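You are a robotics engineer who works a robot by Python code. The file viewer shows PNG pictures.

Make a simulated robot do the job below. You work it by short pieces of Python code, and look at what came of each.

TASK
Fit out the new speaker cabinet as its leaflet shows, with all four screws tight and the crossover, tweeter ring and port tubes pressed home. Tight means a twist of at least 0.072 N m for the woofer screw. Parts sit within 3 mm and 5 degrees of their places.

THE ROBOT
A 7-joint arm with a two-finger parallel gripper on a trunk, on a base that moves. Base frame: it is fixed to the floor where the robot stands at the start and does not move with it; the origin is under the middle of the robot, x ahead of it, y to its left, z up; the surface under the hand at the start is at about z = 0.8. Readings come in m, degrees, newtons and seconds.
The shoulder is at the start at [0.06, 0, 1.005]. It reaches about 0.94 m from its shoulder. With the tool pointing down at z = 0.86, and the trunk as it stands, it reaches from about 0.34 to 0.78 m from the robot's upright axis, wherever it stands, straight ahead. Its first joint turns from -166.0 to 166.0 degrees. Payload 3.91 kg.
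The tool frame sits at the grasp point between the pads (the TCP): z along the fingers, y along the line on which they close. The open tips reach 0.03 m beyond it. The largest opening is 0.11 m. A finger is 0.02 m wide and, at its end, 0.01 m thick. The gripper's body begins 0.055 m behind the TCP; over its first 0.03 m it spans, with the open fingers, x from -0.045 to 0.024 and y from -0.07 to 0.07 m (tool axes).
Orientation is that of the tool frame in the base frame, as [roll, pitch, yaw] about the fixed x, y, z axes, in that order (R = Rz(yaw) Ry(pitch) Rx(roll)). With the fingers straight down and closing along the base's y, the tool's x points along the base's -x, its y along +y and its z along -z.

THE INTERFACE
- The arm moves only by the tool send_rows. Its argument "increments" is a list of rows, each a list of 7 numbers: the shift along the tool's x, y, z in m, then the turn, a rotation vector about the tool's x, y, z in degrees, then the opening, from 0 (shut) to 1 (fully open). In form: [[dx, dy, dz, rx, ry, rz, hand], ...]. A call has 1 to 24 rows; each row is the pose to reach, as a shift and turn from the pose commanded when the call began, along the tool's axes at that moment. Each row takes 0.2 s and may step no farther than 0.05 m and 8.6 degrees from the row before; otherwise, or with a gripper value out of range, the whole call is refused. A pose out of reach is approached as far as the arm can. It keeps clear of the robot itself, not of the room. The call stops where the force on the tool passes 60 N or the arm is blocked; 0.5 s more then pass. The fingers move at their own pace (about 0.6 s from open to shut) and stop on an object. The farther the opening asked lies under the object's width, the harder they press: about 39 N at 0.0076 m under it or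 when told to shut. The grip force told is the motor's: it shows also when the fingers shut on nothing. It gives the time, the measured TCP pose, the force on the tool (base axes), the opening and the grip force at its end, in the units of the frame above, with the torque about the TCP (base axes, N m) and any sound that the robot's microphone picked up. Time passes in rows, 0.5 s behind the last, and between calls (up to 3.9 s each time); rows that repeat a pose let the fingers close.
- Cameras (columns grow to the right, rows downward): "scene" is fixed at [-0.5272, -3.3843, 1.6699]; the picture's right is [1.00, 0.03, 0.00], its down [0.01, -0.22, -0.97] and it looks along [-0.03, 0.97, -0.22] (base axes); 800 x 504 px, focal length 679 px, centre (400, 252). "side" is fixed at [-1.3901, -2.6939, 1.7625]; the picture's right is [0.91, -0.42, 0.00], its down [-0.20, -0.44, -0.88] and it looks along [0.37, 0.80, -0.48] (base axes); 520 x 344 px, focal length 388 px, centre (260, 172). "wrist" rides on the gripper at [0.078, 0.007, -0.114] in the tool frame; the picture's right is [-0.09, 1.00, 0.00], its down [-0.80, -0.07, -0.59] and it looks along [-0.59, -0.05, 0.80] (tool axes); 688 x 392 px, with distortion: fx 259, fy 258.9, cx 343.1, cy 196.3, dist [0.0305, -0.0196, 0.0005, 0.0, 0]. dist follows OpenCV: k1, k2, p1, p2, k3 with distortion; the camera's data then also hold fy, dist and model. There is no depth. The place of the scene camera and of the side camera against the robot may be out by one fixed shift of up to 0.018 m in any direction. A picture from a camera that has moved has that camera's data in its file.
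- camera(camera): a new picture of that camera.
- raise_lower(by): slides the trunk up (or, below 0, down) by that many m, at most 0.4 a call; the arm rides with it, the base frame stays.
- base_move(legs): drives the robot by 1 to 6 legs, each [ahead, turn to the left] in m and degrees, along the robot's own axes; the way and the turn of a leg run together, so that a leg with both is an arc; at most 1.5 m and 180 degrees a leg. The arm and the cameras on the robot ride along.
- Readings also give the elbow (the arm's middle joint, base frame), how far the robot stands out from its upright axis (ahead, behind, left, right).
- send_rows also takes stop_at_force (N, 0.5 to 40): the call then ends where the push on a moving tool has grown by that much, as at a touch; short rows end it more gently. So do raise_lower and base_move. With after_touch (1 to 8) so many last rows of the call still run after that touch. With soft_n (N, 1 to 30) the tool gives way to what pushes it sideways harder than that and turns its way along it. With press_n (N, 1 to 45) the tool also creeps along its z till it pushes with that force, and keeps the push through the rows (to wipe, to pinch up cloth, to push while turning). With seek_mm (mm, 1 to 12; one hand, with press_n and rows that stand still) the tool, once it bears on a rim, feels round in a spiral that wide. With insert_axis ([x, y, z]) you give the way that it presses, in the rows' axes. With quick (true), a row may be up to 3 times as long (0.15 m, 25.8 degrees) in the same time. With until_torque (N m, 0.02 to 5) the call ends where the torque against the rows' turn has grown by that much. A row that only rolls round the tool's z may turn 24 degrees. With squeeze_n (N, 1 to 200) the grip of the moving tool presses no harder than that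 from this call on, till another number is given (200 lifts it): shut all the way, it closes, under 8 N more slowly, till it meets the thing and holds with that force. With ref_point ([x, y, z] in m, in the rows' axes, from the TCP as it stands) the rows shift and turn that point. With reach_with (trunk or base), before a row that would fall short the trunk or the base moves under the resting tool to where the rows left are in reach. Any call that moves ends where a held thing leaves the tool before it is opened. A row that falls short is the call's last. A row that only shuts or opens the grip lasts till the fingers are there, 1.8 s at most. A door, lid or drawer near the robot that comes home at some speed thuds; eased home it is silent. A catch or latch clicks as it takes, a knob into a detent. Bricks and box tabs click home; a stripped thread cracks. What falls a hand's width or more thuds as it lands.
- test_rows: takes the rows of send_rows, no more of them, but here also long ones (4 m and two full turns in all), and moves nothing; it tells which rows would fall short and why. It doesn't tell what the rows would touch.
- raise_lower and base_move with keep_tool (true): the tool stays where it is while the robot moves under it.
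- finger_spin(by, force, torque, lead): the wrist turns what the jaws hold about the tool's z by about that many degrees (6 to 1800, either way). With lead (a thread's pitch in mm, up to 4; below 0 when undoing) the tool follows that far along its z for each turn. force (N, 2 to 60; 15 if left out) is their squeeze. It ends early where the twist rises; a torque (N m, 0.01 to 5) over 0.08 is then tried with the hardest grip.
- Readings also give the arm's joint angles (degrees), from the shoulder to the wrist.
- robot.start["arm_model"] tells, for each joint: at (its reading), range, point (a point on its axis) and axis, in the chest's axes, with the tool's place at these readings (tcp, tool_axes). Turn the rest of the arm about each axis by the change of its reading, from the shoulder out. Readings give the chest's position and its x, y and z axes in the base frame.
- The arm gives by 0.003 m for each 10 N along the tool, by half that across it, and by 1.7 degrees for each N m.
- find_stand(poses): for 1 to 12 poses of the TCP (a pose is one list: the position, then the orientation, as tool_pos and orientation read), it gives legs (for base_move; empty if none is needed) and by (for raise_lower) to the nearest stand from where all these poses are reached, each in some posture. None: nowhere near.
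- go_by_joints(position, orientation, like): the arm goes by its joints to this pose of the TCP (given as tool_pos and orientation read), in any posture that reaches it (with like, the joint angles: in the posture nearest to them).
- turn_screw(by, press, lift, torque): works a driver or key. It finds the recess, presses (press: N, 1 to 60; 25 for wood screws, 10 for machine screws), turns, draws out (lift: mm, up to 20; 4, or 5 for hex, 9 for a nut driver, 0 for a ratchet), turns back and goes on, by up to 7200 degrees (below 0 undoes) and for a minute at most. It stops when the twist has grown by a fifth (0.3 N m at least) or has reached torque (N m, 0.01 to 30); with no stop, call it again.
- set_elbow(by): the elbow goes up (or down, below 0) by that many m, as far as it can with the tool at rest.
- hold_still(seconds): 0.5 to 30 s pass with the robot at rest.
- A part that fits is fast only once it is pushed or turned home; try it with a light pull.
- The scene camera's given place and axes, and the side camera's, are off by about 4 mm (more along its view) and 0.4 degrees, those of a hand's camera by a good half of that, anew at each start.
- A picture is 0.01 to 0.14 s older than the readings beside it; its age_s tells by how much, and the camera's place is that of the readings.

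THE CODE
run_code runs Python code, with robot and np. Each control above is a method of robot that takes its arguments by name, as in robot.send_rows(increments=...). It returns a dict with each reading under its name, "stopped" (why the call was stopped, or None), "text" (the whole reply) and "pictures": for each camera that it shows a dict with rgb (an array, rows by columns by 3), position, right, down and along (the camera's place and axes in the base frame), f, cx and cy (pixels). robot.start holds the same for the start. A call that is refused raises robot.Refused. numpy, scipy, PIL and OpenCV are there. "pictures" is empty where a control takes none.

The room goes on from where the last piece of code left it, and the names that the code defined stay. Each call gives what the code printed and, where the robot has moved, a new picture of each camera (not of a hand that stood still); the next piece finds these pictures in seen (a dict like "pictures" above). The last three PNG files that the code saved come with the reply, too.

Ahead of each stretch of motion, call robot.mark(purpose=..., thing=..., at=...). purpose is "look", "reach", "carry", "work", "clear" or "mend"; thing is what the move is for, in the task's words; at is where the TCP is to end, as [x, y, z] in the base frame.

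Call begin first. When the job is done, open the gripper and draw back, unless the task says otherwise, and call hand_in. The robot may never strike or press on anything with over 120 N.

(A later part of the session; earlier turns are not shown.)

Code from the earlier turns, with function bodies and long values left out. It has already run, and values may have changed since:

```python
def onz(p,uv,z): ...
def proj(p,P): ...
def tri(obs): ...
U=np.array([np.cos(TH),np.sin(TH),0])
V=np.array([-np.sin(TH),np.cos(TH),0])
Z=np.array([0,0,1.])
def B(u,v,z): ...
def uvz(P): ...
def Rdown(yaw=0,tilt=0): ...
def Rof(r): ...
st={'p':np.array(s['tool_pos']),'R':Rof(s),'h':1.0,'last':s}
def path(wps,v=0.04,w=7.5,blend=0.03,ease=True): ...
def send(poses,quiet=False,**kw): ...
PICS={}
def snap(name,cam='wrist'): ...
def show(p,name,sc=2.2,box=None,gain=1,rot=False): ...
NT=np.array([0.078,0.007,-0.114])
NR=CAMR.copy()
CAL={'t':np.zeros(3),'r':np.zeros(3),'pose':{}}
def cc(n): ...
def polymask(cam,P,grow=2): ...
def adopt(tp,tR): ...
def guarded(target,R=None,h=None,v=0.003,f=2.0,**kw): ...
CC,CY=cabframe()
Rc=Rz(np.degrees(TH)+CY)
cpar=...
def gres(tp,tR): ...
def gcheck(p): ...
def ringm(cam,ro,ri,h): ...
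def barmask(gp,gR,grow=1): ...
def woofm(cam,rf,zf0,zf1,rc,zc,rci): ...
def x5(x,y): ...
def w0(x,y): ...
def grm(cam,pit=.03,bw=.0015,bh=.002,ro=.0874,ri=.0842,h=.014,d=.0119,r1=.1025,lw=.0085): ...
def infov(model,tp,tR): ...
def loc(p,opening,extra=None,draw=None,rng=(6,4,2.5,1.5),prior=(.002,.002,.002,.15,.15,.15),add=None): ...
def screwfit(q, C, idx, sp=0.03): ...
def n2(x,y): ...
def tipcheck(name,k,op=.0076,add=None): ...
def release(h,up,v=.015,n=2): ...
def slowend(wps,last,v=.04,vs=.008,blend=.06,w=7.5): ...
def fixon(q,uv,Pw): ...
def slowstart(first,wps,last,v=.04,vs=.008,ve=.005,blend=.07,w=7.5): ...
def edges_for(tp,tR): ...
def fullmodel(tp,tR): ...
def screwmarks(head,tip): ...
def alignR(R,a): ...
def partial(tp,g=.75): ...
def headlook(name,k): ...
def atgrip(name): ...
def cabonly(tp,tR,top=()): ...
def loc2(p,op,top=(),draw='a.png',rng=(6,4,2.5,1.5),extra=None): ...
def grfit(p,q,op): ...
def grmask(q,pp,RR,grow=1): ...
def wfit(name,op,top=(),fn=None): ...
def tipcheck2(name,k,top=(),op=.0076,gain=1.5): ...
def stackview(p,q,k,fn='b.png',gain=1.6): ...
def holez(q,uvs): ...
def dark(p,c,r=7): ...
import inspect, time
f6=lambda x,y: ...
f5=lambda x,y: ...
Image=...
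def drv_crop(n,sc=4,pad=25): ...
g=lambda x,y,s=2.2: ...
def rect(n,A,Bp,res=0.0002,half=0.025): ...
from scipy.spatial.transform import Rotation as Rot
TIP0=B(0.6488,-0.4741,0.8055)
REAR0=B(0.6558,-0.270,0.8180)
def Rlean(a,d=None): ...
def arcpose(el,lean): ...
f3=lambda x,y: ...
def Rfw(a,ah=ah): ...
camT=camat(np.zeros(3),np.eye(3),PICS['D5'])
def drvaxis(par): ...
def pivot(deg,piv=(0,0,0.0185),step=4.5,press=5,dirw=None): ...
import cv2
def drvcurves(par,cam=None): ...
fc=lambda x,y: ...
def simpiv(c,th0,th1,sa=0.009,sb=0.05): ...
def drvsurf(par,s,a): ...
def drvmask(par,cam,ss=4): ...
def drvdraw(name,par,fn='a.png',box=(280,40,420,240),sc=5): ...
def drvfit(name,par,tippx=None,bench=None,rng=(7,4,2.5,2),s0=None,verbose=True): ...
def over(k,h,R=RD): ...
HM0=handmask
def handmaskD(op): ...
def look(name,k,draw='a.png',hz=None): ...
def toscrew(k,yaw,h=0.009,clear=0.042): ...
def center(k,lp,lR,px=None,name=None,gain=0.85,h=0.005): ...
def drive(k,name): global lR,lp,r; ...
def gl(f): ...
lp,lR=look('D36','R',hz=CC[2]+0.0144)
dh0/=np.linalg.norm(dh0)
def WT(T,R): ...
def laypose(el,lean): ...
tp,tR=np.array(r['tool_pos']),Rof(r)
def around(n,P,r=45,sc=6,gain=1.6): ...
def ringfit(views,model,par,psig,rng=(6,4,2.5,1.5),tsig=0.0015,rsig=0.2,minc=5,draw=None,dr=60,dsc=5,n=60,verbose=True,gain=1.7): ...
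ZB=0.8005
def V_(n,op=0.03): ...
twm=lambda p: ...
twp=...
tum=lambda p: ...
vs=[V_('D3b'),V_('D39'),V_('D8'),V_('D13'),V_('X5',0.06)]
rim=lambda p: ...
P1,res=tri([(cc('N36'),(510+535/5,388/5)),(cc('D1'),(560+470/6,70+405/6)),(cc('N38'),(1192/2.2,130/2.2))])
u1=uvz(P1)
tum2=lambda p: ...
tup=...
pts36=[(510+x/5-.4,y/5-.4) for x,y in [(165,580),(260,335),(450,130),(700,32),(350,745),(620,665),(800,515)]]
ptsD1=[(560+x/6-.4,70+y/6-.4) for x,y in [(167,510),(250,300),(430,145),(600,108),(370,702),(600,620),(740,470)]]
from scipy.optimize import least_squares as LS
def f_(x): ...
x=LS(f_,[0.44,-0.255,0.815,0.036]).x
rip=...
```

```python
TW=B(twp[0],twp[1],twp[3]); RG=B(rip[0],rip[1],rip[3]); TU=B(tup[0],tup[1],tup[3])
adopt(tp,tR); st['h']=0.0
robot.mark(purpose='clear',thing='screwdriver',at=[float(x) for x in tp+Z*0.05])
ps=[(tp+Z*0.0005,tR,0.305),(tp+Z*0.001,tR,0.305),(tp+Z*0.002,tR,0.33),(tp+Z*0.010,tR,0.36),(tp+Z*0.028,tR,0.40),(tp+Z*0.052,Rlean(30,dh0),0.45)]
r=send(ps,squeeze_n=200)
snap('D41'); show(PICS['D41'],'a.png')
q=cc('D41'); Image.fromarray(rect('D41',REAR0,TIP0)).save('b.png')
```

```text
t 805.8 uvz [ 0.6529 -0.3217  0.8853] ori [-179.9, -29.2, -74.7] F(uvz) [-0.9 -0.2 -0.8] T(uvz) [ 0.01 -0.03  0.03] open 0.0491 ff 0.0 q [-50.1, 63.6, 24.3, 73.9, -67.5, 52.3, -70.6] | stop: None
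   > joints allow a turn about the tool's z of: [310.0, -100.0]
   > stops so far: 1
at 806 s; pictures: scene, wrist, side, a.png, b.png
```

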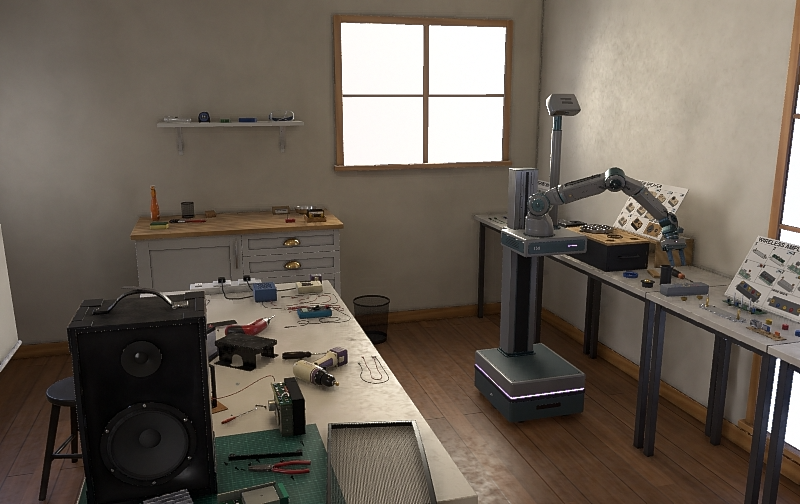

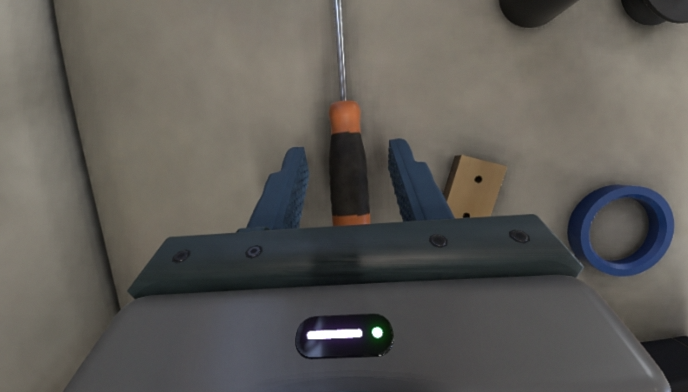

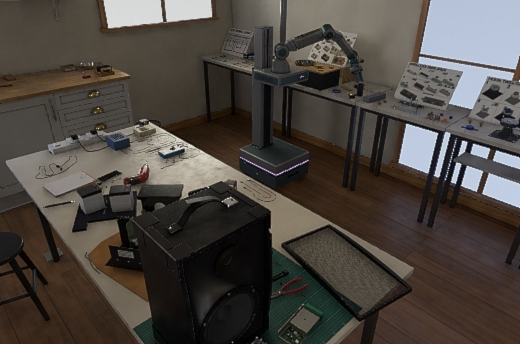

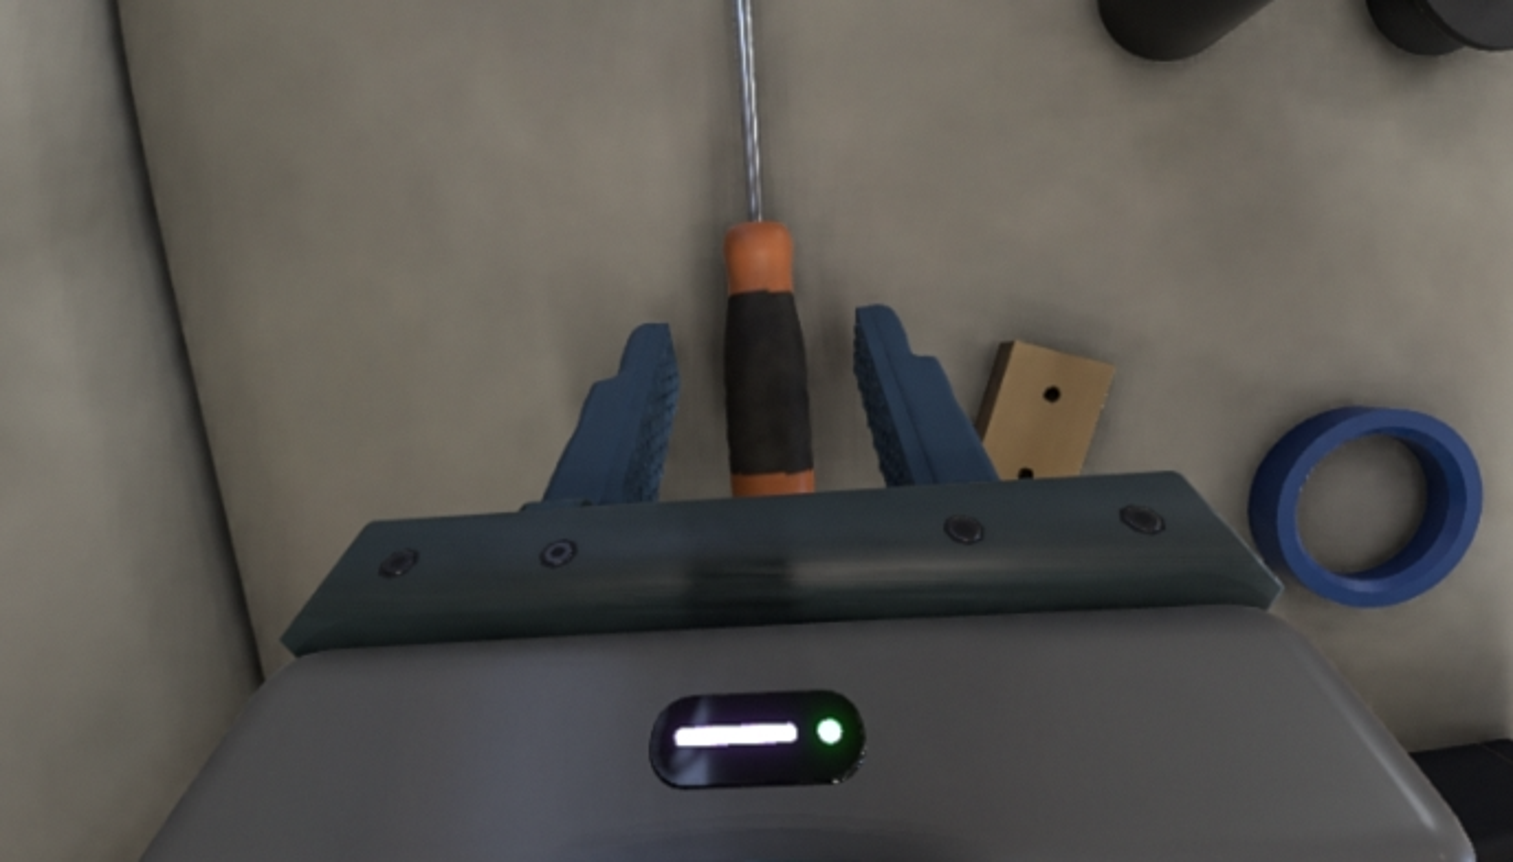

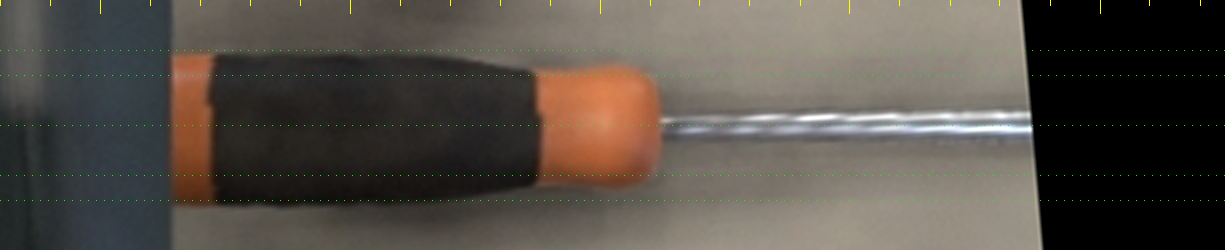

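```python
tp,tR=np.array(r['tool_pos']),Rof(r); adopt(tp,tR)
HP=REAR0+0.053*dh0+0.0008*U; HP[2]=0.8345; print(uvz(HP))
Rr=Rlean(8,dh0); side=Rr[:,1]*np.sign(Rr[:,1]@U)   # toward +u
low=np.array([-0.006,0,0.03])
p_on=HP+0.0095*side-Rr@low
robot.mark(purpose='reach',thing='screwdriver',at=[float(x) for x in p_on])
ps=path([(p_on+Z*0.012,Rr,0.05),(p_on+Z*0.005,Rr,0.05)],v=0.012,w=6,blend=0.005)
ps=[(p_,R_,max(0.05,0.45-0.14*(i+1))) for i,(p_,R_,h_) in enumerate(ps)]
r=send(ps)
r=guarded(st['p']-Z*0.010,v=0.003,f=1.8)
snap('D42'); show(PICS['D42'],'a.png'); print(uvz(np.array(r['tool_pos'])+Rof(r)@low))
```

```text
[ 0.6548 -0.323   0.8345]
t 807.4 uvz [ 0.6655 -0.3239  0.8687] ori [-179.9, -7.9, -74.5] F(uvz) [0.1 0.6 0.1] T(uvz) [-0.    0.03 -0.05] open 0.0062 ff 0.1 q [-41.7, 72.3, 37.5, 59.3, -51.0, 59.4, -94.1] | stop: None
   > joints allow a turn about the tool's z of: [310.0, -80.0]
   > stops so far: 1
t 808.7 uvz [ 0.6652 -0.3223  0.8625] ori [179.9, -8.0, -74.7] F(uvz) [-0.1 -0.5  1.3] T(uvz) [ 0.02 -0.01  0.03] open 0.0062 ff 0.3 q [-41.9, 72.8, 37.3, 59.0, -51.1, 59.1, -94.0] | stop: stopped in row 4: the force on the tool changed by as much as was asked; the commanded pose now lies on the row's line, as far along as the tool got
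   > joints allow a turn about the tool's z of: [310.0, -80.0]
   > stops so far: 1
   > stopped in row 4: the force on the tool changed by as much as was asked; the commanded pose now lies on the row's line, as far along as the tool got
[ 0.6653 -0.3205  0.832 ]
at 809 s; pictures: scene, wrist, side, a.png
```

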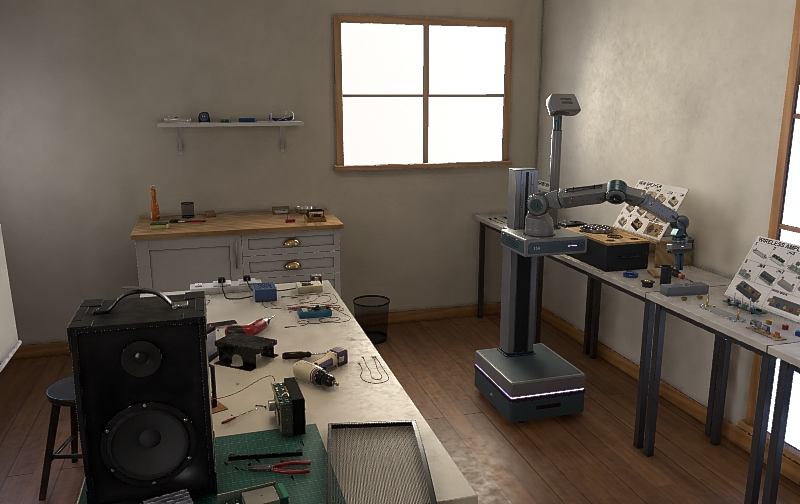

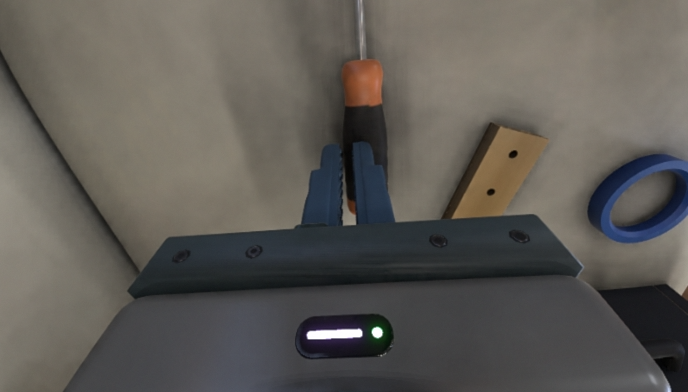

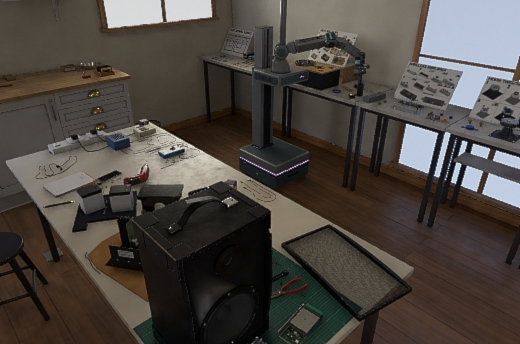

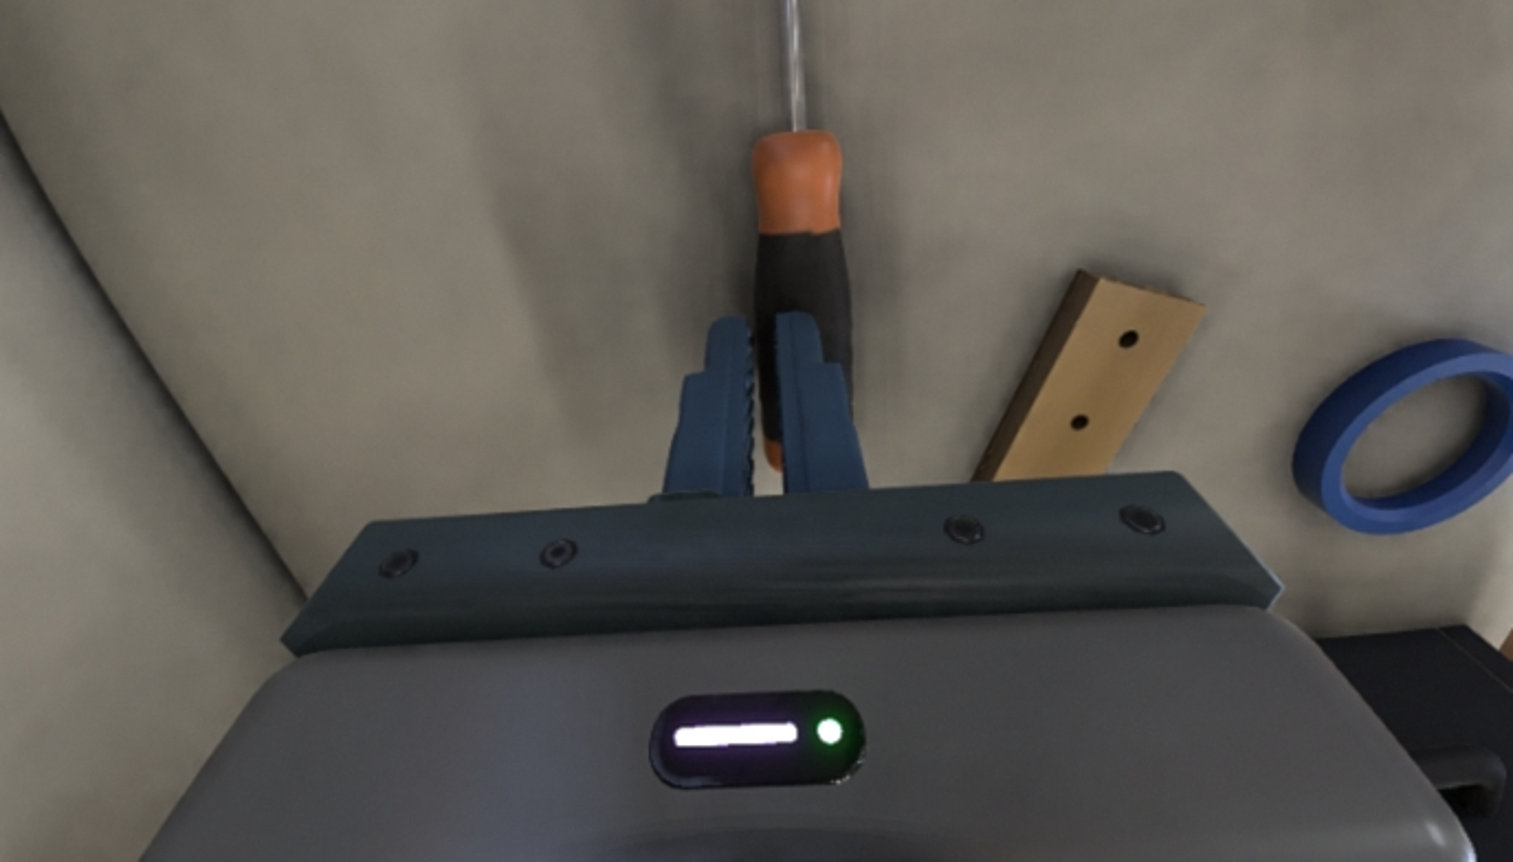

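```python
p0_=st['p'].copy(); R_=st['R'].copy(); ps=[]
for i in range(1,13):
    f=i/12; ps.append((p0_-0.042*f*side+Z*0.001*np.interp(80*f,[0,30,45,60,80],[-0.4,0.6,0.3,-0.8,-3.0]),R_,0.05))
robot.mark(purpose='work',thing='screwdriver',at=[float(x) for x in ps[-1][0]])
r=send(ps,press_n=3,insert_axis=[float(x) for x in R_.T@(-Z)])
snap('D43'); tp,tR=np.array(r['tool_pos']),Rof(r); adopt(tp,tR); show(PICS['D43'],'a.png',sc=4,box=(250,0,500,240),gain=1.4)
Image.fromarray(rect('D43',REAR0,TIP0,half=0.045)).save('b.png')
```

```text
t 811.5 uvz [ 0.6239 -0.3225  0.8619] ori [-180.0, -8.0, -74.7] F(uvz) [-0.5  0.1  0.5] T(uvz) [ 0.02 -0.02  0.01] open 0.0062 ff 0.1 q [-37.3, 67.5, 36.0, 71.9, -52.3, 53.2, -90.3] | stop: None
   > joints allow a turn about the tool's z of: [320.0, -90.0]
   > stops so far: 1
at 812 s; pictures: scene, wrist, side, a.png, b.png
```

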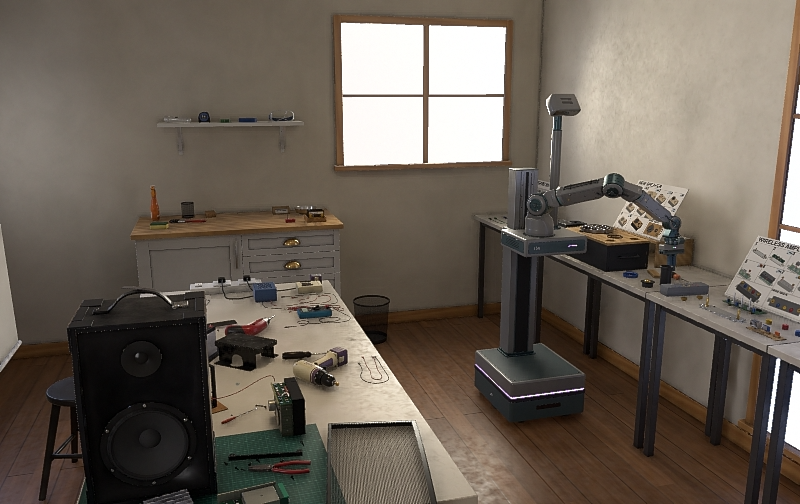

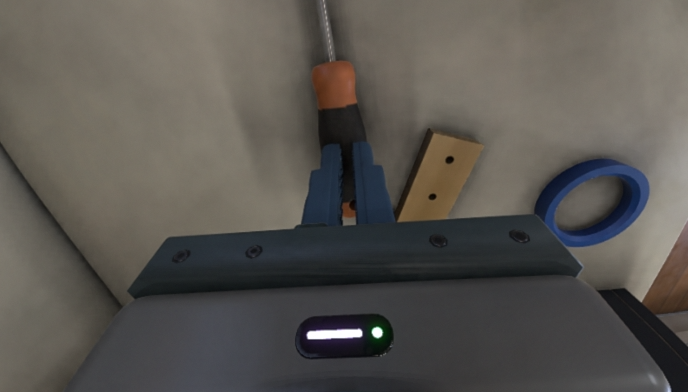

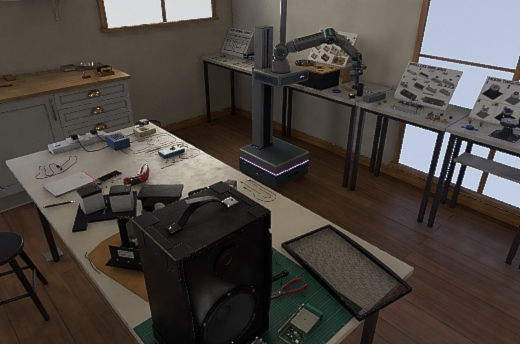

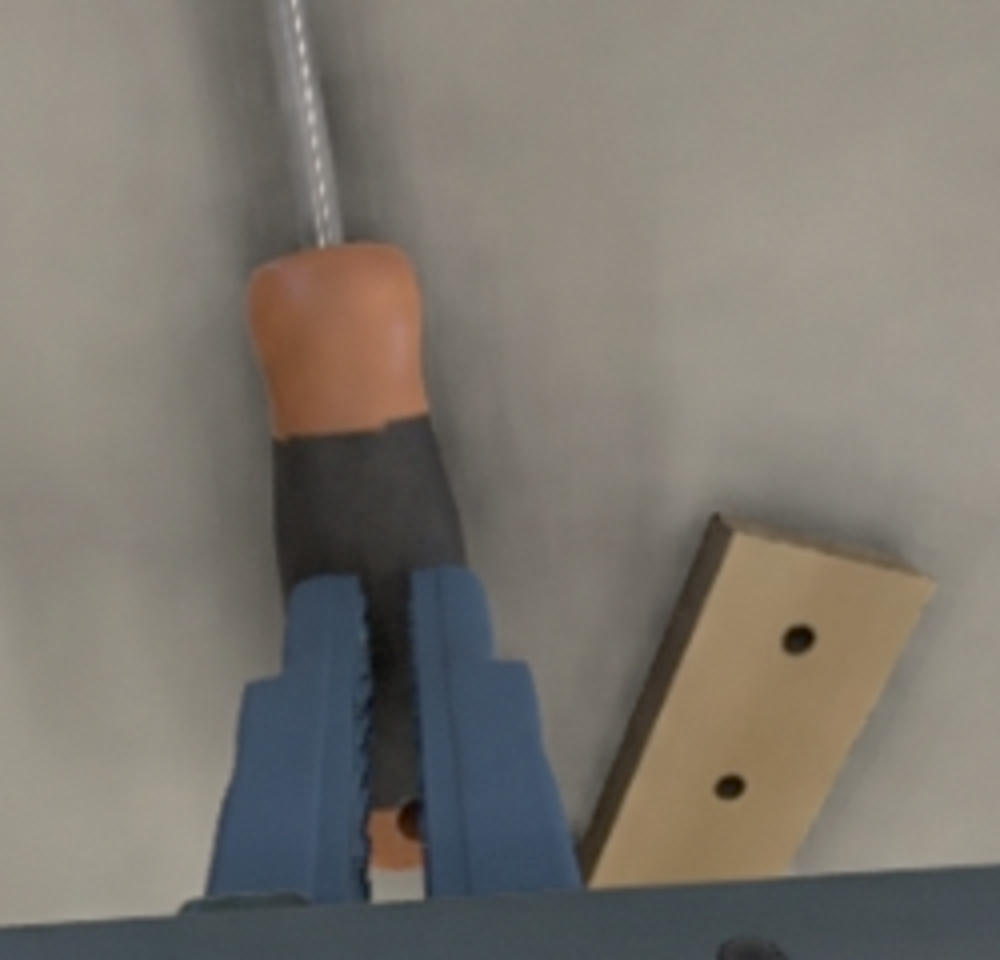

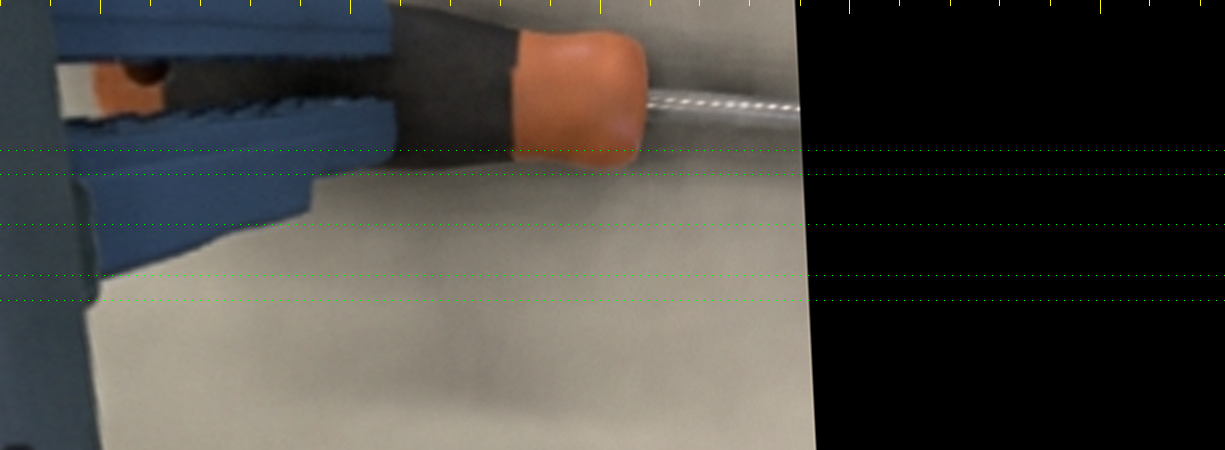

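```python
R00=Rdown(0)
gTW=TW-Z*0.0055+Z*0.03
robot.mark(purpose='reach',thing='tweeter',at=[float(x) for x in gTW])
wps=[(B(0.61,-0.325,0.95),Rdown(76),0.2),(B(0.47,-0.395,0.962),Rdown(22),0.7),(gTW+Z*0.06,R00,0.76)]
ps=slowstart((tp+Z*0.012,tR,0.05),wps,(gTW+Z*0.035,R00,0.76),v=0.036,vs=0.012,ve=0.009,blend=0.04,w=7.8)
print(len(ps)); print(np.array([list(uvz(p_))+[h_] for p_,R_,h_ in ps]).round(3))
r=send(ps)
snap('E1'); show(PICS['E1'],'a.png')
twp1=ringfit([V_('E1',0.084)],twm,twp,[.01,.01,.0003,.0005,.0005],draw='b.png',dr=70,rng=(8,5,3,1.5),tsig=0.0003,rsig=0.05)
```

```text
17
[[ 0.624 -0.323  0.874  0.05 ]
 [ 0.621 -0.323  0.891  0.085]
 [ 0.614 -0.324  0.922  0.154]
 [ 0.603 -0.329  0.941  0.224]
 [ 0.585 -0.338  0.951  0.295]
 [ 0.563 -0.348  0.954  0.367]
 [ 0.543 -0.358  0.956  0.438]
 [ 0.523 -0.368  0.957  0.51 ]
 [ 0.503 -0.379  0.959  0.582]
 [ 0.481 -0.391  0.958  0.653]
 [ 0.461 -0.403  0.95   0.707]
 [ 0.443 -0.416  0.937  0.728]
 [ 0.422 -0.431  0.919  0.749]
 [ 0.412 -0.439  0.909  0.76 ]
 [ 0.412 -0.439  0.901  0.76 ]
 [ 0.412 -0.439  0.893  0.76 ]
 [ 0.412 -0.439  0.884  0.76 ]]
t 815.5 uvz [ 0.4122 -0.4393  0.886 ] ori [-179.9, 0.0, -162.8] F(uvz) [-0.8 -0.1  0.4] T(uvz) [ 0.   -0.02 -0.01] open 0.0844 ff 0.1 q [-17.9, 55.2, 22.7, 86.9, -27.4, 43.5, -37.2] | stop: None
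   > joints allow a turn about the tool's z of: [270.0, -160.0]
   > stops so far: 1
par [ 0.4116 -0.4377  0.0319  0.8253  0.0259] sd [0.0004 0.0004 0.0001 0.0004 0.0002] n 70
at 815 s; pictures: scene, wrist, side, a.png, b.png
```

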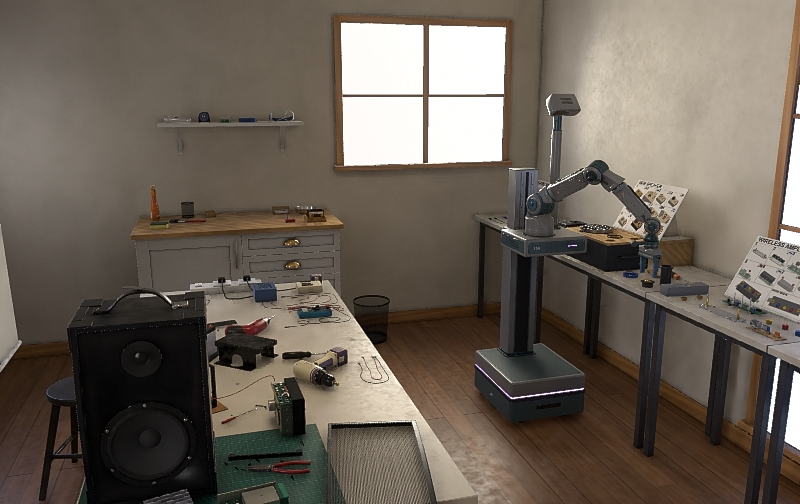

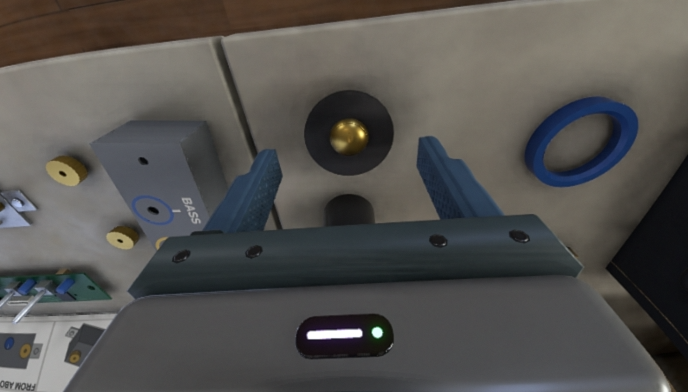

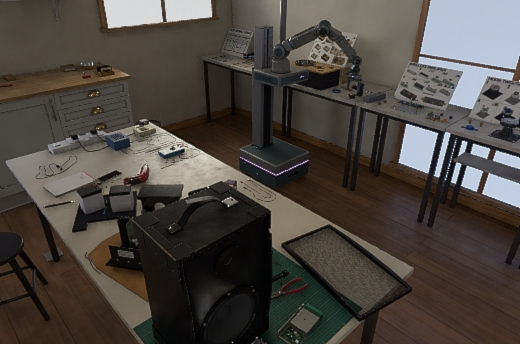

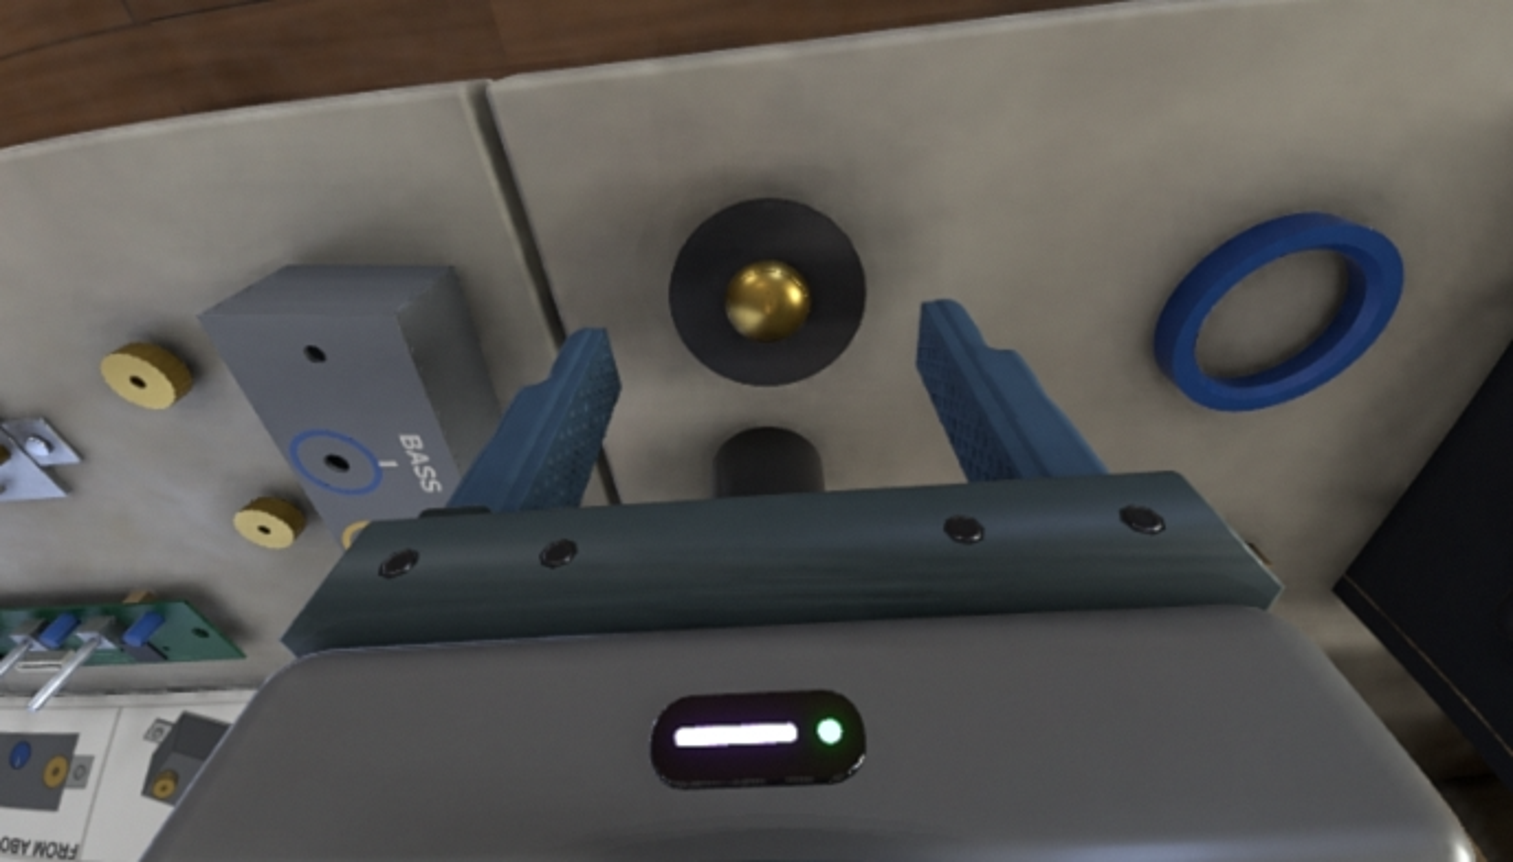

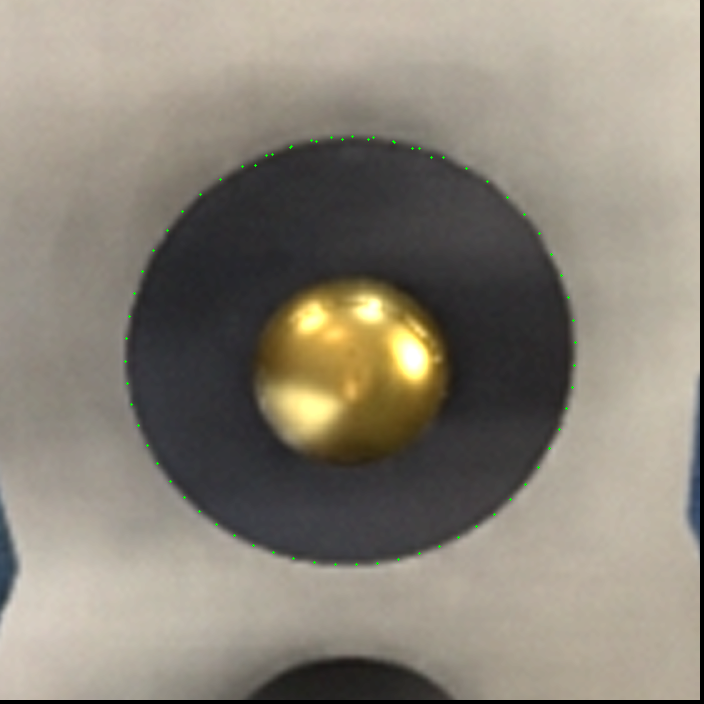

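```python
twm2=lambda p:[(B(p[0],p[1],p[3]),p[2],95,265),(B(p[0],p[1],p[3]-p[4]),p[2],-85,85)]
twp1=ringfit([V_('E1',0.084)],twm2,[twp1[0],twp1[1],0.0319,0.8253,0.003],[.01,.01,.0002,.002,.001],dr=70,rng=(3,1.5),tsig=0.0001,rsig=0.02)
tp,tR=np.array(r['tool_pos']),Rof(r); q=cc('E1'); print(uvz(q['tp']) if 'tp' in q else '',uvz(tp))
adopt(q['tp'],q['tR'])
gTW=B(twp1[0],twp1[1],0.5*(twp1[3]+0.8249)-0.0058+0.03)
robot.mark(purpose='reach',thing='tweeter',at=[float(x) for x in gTW])
r=send(path([(gTW,R00,0.68)],v=0.010))
snap('E2'); q=cc('E2')
twp2=ringfit([V_('E2',0.075)],twm2,twp1,[.01,.01,.0002,.003,.0003],dr=80,dsc=5,draw='a.png',rng=(5,3,1.5),tsig=0.0001,rsig=0.02)
print('flange top centre in tool',q['tR'].T@(B(twp2[0],twp2[1],twp2[3])-q['tp']))
```

```text
par [ 0.4122 -0.4378  0.0319  0.8249  0.0023] sd [0.0005 0.0001 0.0002 0.001  0.0006] n 56
[ 0.4114 -0.4391  0.8861] [ 0.4122 -0.4393  0.886 ]
t 817.2 uvz [ 0.4122 -0.4363  0.8489] ori [180.0, -0.1, -162.8] F(uvz) [ 0.5 -0.1 -0.2] T(uvz) [ 0.01 -0.01 -0.03] open 0.0747 ff 0.1 q [-18.4, 59.1, 22.3, 86.1, -29.9, 40.8, -35.4] | stop: None
   > joints allow a turn about the tool's z of: [270.0, -160.0]
   > stops so far: 1
par [ 0.4129 -0.4375  0.0319  0.8248  0.0022] sd [0.0005 0.0001 0.0002 0.0009 0.0003] n 56
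flange top centre in tool [-0.0002 -0.0002  0.0236]
at 817 s; pictures: scene, wrist, side, a.png
```

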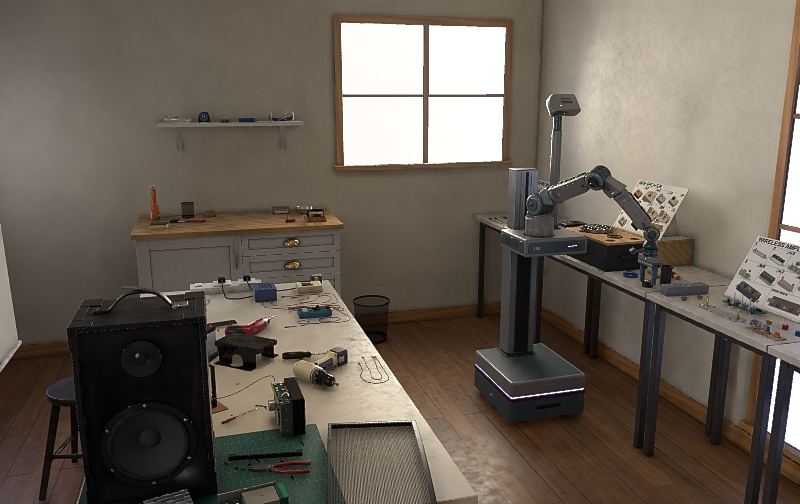

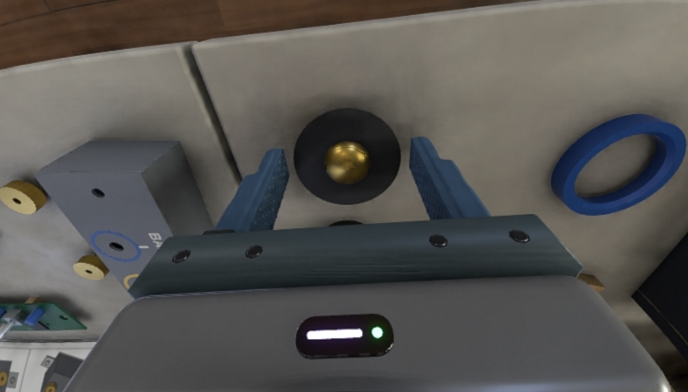

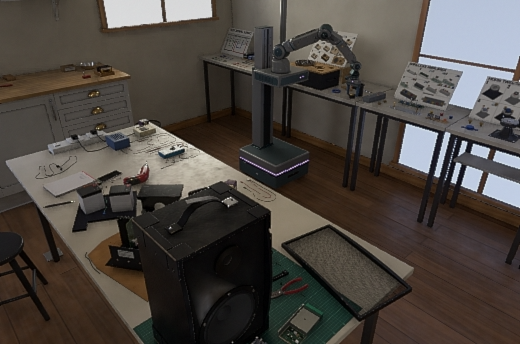

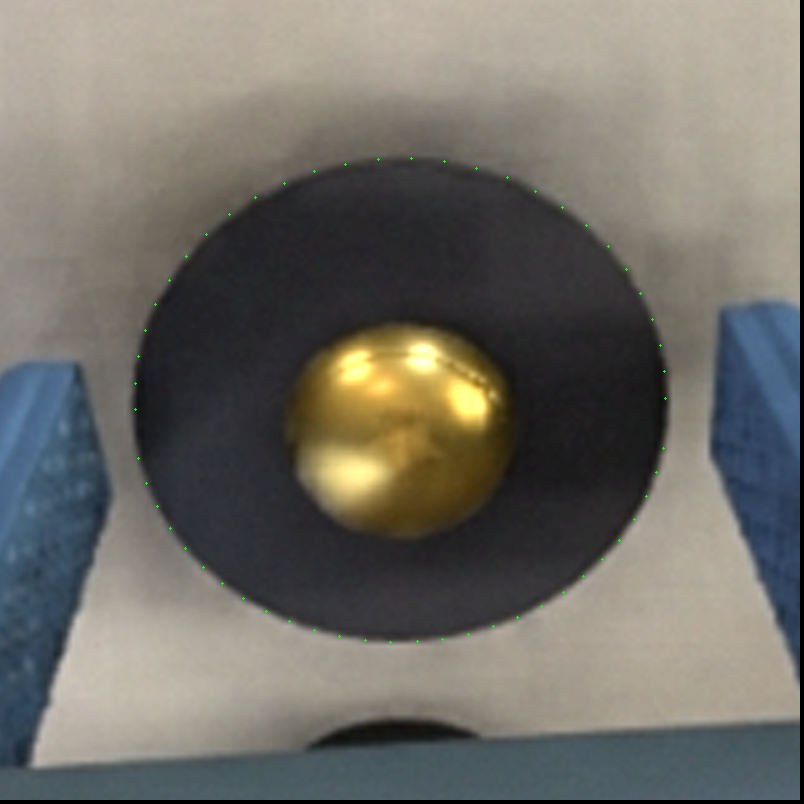

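```python
r=send([(st['p'],st['R'],0.0)],squeeze_n=20)
print(cpar if 'cpar' in globals() else None)
HT=CC+Rc@np.array([0,-0.1745,0]); print(uvz(HT))
if 0.058<r['opening']<0.067:
    pre=HT+Z*(0.010+0.048)+0.0015*V
    robot.mark(purpose='carry',thing='tweeter',at=[float(x) for x in HT+Z*0.035])
    wps=[(B(0.415,-0.425,0.97),R00,0.0),(B(0.455,-0.24,1.05),R00,0.0),(pre+Z*0.035-0.02*V,R00,0.0),(pre+Z*0.012,R00,0.0)]
    ps=slowstart((st['p']+Z*0.012,st['R'],0.0),wps,(pre,R00,0.0),v=0.036,vs=0.008,ve=0.004,blend=0.06)
    print(len(ps)); print(np.array([uvz(p_) for p_,R_,h_ in ps]).round(3))
    r=send(ps); snap('E3'); show(PICS['E3'],'a.png')
```

```text
t 818.3 uvz [ 0.4124 -0.4364  0.8491] ori [180.0, -0.1, -162.8] F(uvz) [-1.5  0.6  0.6] T(uvz) [-0.03 -0.01  0.01] open 0.0634 ff 19.0 q [-18.4, 59.2, 22.3, 86.0, -29.8, 41.0, -35.5] | stop: None
   > mean force: [-0.01, -0.11, 0.17]
   > joints allow a turn about the tool's z of: [270.0, -160.0]
   > stops so far: 1
[-0.1745  0.0255  0.04    0.0367  0.0045  0.0701 -0.2447  0.0252]
[ 0.4922 -0.0264  0.9502]
22
[[ 0.412 -0.438  0.855]
 [ 0.412 -0.438  0.861]
 [ 0.413 -0.436  0.878]
 [ 0.413 -0.432  0.912]
 [ 0.415 -0.425  0.942]
 [ 0.418 -0.409  0.967]
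 [ 0.424 -0.386  0.986]
 [ 0.43  -0.355  1.   ]
 [ 0.437 -0.325  1.013]
 [ 0.443 -0.294  1.027]
 [ 0.45  -0.263  1.038]
 [ 0.456 -0.231  1.045]
 [ 0.463 -0.199  1.048]
 [ 0.469 -0.165  1.047]
 [ 0.476 -0.132  1.046]
 [ 0.483 -0.096  1.045]
 [ 0.49  -0.056  1.041]
 [ 0.492 -0.035  1.032]
 [ 0.492 -0.025  1.02 ]
 [ 0.492 -0.025  1.016]
 [ 0.492 -0.025  1.012]
 [ 0.492 -0.025  1.008]]
t 823.3 uvz [ 0.4925 -0.0229  1.0085] ori [180.0, -0.1, -162.8] F(uvz) [-0.1 -0.5 -2.6] T(uvz) [-0.03  0.01 -0.02] open 0.0634 ff 19.1 q [-50.3, 24.5, 34.3, 122.9, -21.8, 38.7, 10.2] | stop: None
   > joints allow a turn about the tool's z of: [200.0, -220.0]
   > stops so far: 1
at 823 s; pictures: scene, wrist, side, a.png
```

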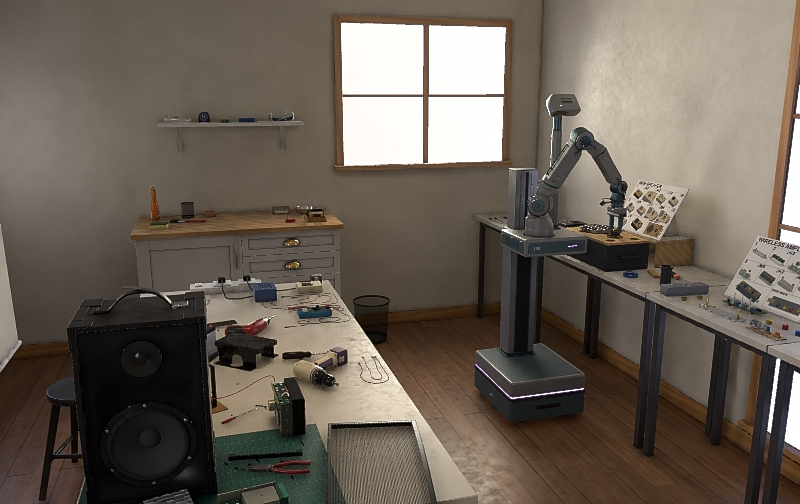

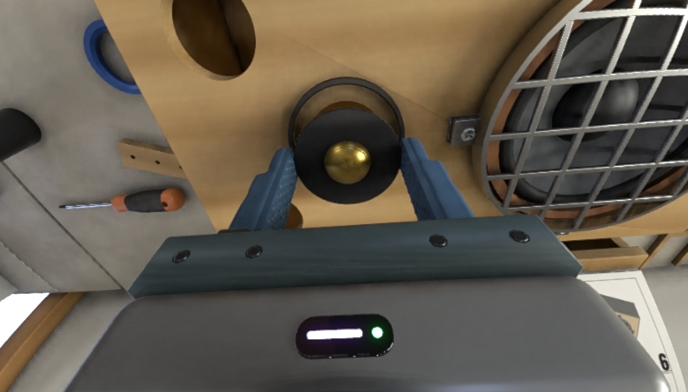

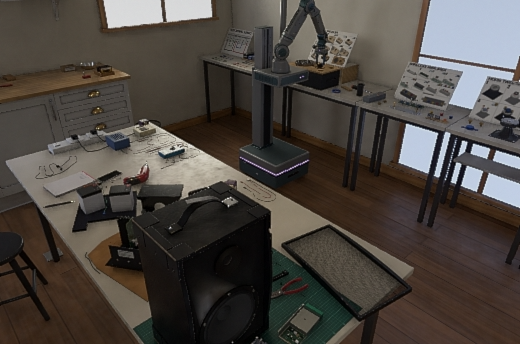

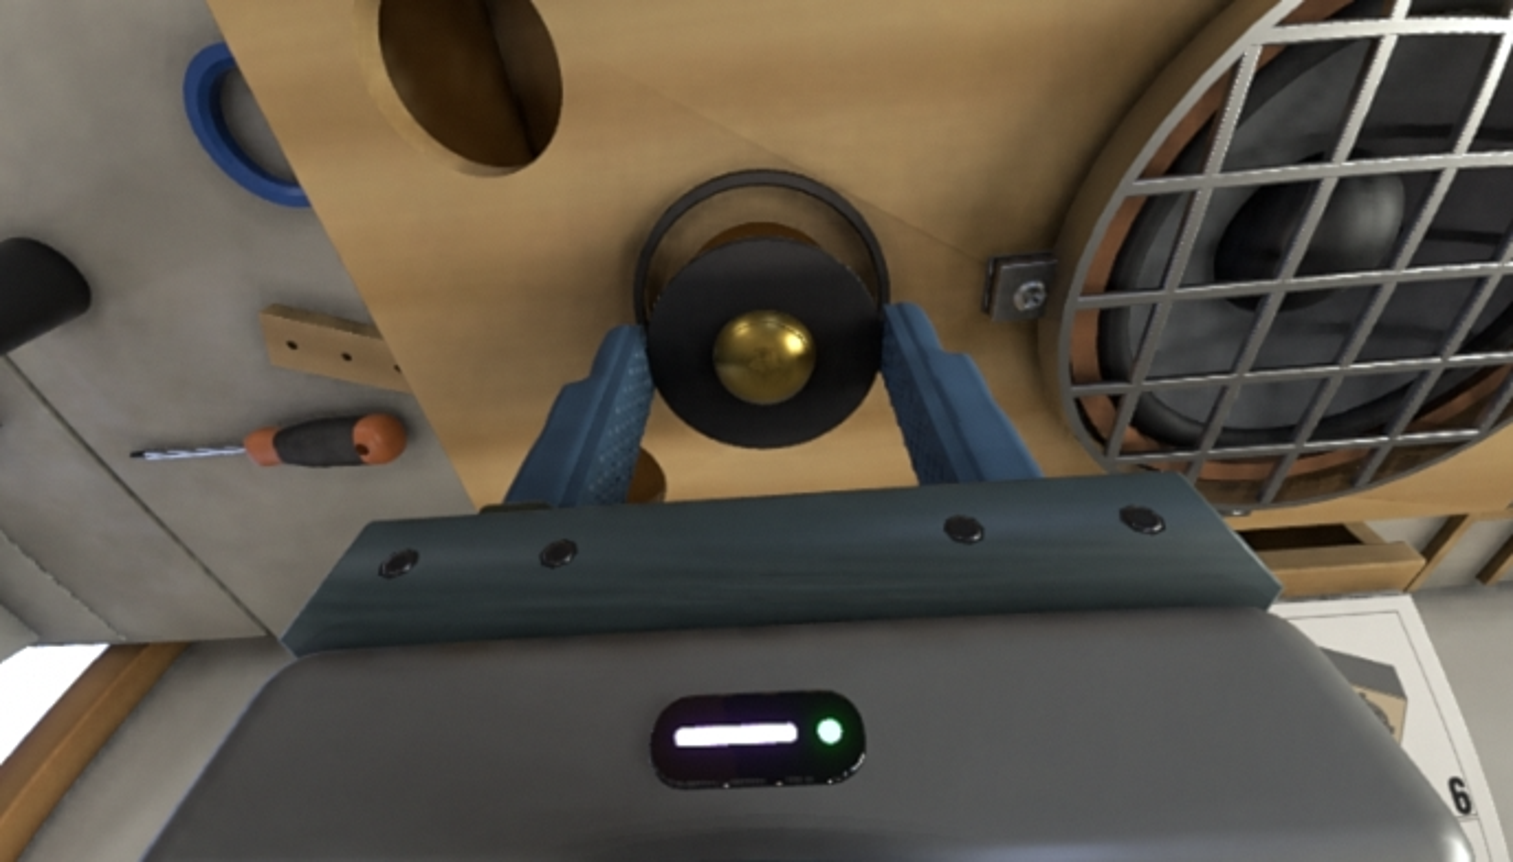

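```python
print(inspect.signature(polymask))
def discmask(cT,rad,z0,z1,grow=4):
    a=np.linspace(0,2*np.pi,60); P_=np.vstack([np.stack([cT[0]+rad*np.cos(a),cT[1]+rad*np.sin(a),z+0*a],1) for z in(z0,z1)])
    m=np.zeros((392,688),np.uint8); cv2.fillConvexPoly(m,cv2.convexHull(proj(camT,P_).round().astype(np.int32)),1)
    return cv2.dilate(m,np.ones((2*grow+1,2*grow+1),np.uint8))
mk=discmask((0,0),0.032,0.0236,0.026)
p=PICS['E3']
try: lp,lR=loc(p,0.0634,extra=mk,draw='a.png')
except Exception as e: print('ERR',e); lp,lR=loc(p,0.0634,draw='a.png')
Fz=np.diag([1.,-1,-1])
def twT(p):
    Rm=Rot.from_rotvec([0,np.radians(p[3]),0]).as_matrix(); c=np.array([p[0],p[1],p[2]])
    return [(c,0.0319,100,260,Rm),(c+Rm[:,2]*0.0022,0.0319,-80,80,Rm)]
ih=ringfit([('E3',camT,HM0(0.0634))],twT,[0,0,0.0236,0],[.003,.003,.002,1.0],dr=75,dsc=5,draw='b.png',rng=(4,2,1.5),tsig=1e-6,rsig=1e-4)
ih2=ringfit([('E2',camT,HM0(0.075))],twT,[0,0,0.0236,0],[.003,.003,.002,1.0],rng=(4,2,1.5),tsig=1e-6,rsig=1e-4)
botT=np.array([ih[0],ih[1],ih[2]+0.0245]); print('bottom - hole (uvz mm)',(uvz(lp+lR@botT-HT)*1000).round(1),'lean',np.degrees(uvz(lR[:,2])[:2]).round(2))
```

```text
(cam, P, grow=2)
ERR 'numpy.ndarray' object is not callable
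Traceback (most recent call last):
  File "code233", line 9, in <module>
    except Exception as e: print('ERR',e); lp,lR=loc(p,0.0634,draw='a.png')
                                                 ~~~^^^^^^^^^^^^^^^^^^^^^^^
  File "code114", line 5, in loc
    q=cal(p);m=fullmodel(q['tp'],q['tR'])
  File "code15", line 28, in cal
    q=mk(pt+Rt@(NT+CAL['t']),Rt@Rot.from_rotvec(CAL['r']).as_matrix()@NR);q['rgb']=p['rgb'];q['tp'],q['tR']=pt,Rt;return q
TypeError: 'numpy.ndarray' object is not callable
at 823 s; pictures: none, as the robot has not moved
```

```python
mask_tw=mk
M_=Rot.from_rotvec(CAL['r']).as_matrix()@NR
print(np.allclose(M_[:,0],camT['right']),np.allclose(M_[:,2],camT['along']),np.allclose(NT+CAL['t'],camT['position']),list(camT.keys()))
_intr={k:camT[k] for k in('f','fy','cx','cy','dist')}
def mk(pos,Rm): return dict(_intr,position=np.array(pos),right=Rm[:,0],down=Rm[:,1],along=Rm[:,2])
p=PICS['E3']
try: lp,lR=loc(p,0.0634,extra=mask_tw,draw='a.png')
except Exception as e: print('ERR',e); lp,lR=loc(p,0.0634,draw='a.png')
def twT(p):
    Rm=Rot.from_rotvec([0,np.radians(p[3]),0]).as_matrix(); c=np.array([p[0],p[1],p[2]])
    return [(c,0.0319,100,260,Rm),(c+Rm[:,2]*0.0022,0.0319,-80,80,Rm)]
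ih=ringfit([('E3',camT,HM0(0.0634))],twT,[0,0,0.0236,0],[.003,.003,.002,1.0],dr=75,dsc=5,draw='b.png',rng=(4,2,1.5),tsig=1e-6,rsig=1e-4)
ih2=ringfit([('E2',camT,HM0(0.075))],twT,[0,0,0.0236,0],[.003,.003,.002,1.0],rng=(4,2,1.5),tsig=1e-6,rsig=1e-4)
botT=np.array([ih[0],ih[1],ih[2]+0.0245]); print('bottom - hole (uvz mm)',(uvz(lp+lR@botT-HT)*1000).round(1),'lean',np.degrees(uvz(lR[:,2])[:2]).round(2))
```

```text
True True True ['f', 'fy', 'cx', 'cy', 'dist', 'position', 'right', 'down', 'along', 'tp', 'tR', 'rgb']
reloc: tool [ 0.4925 -0.0254  1.0101] minus cmd (mm) [ 0.3 -0.5  1.9] rot vs cmd (uvz) [ 0.16  0.41 -0.02] rms 0.3 233
par [-0.0005 -0.      0.0239  1.0746] sd [0.0003 0.0001 0.0006 0.6124] n 39
par [-0.0002 -0.0002  0.0235  0.0286] sd [0.0002 0.0001 0.0003 0.4424] n 52
bottom - hole (uvz mm) [ 0.4  1.1 11.4] lean [-0.41  0.16]
at 823 s; pictures: a.png, b.png
```

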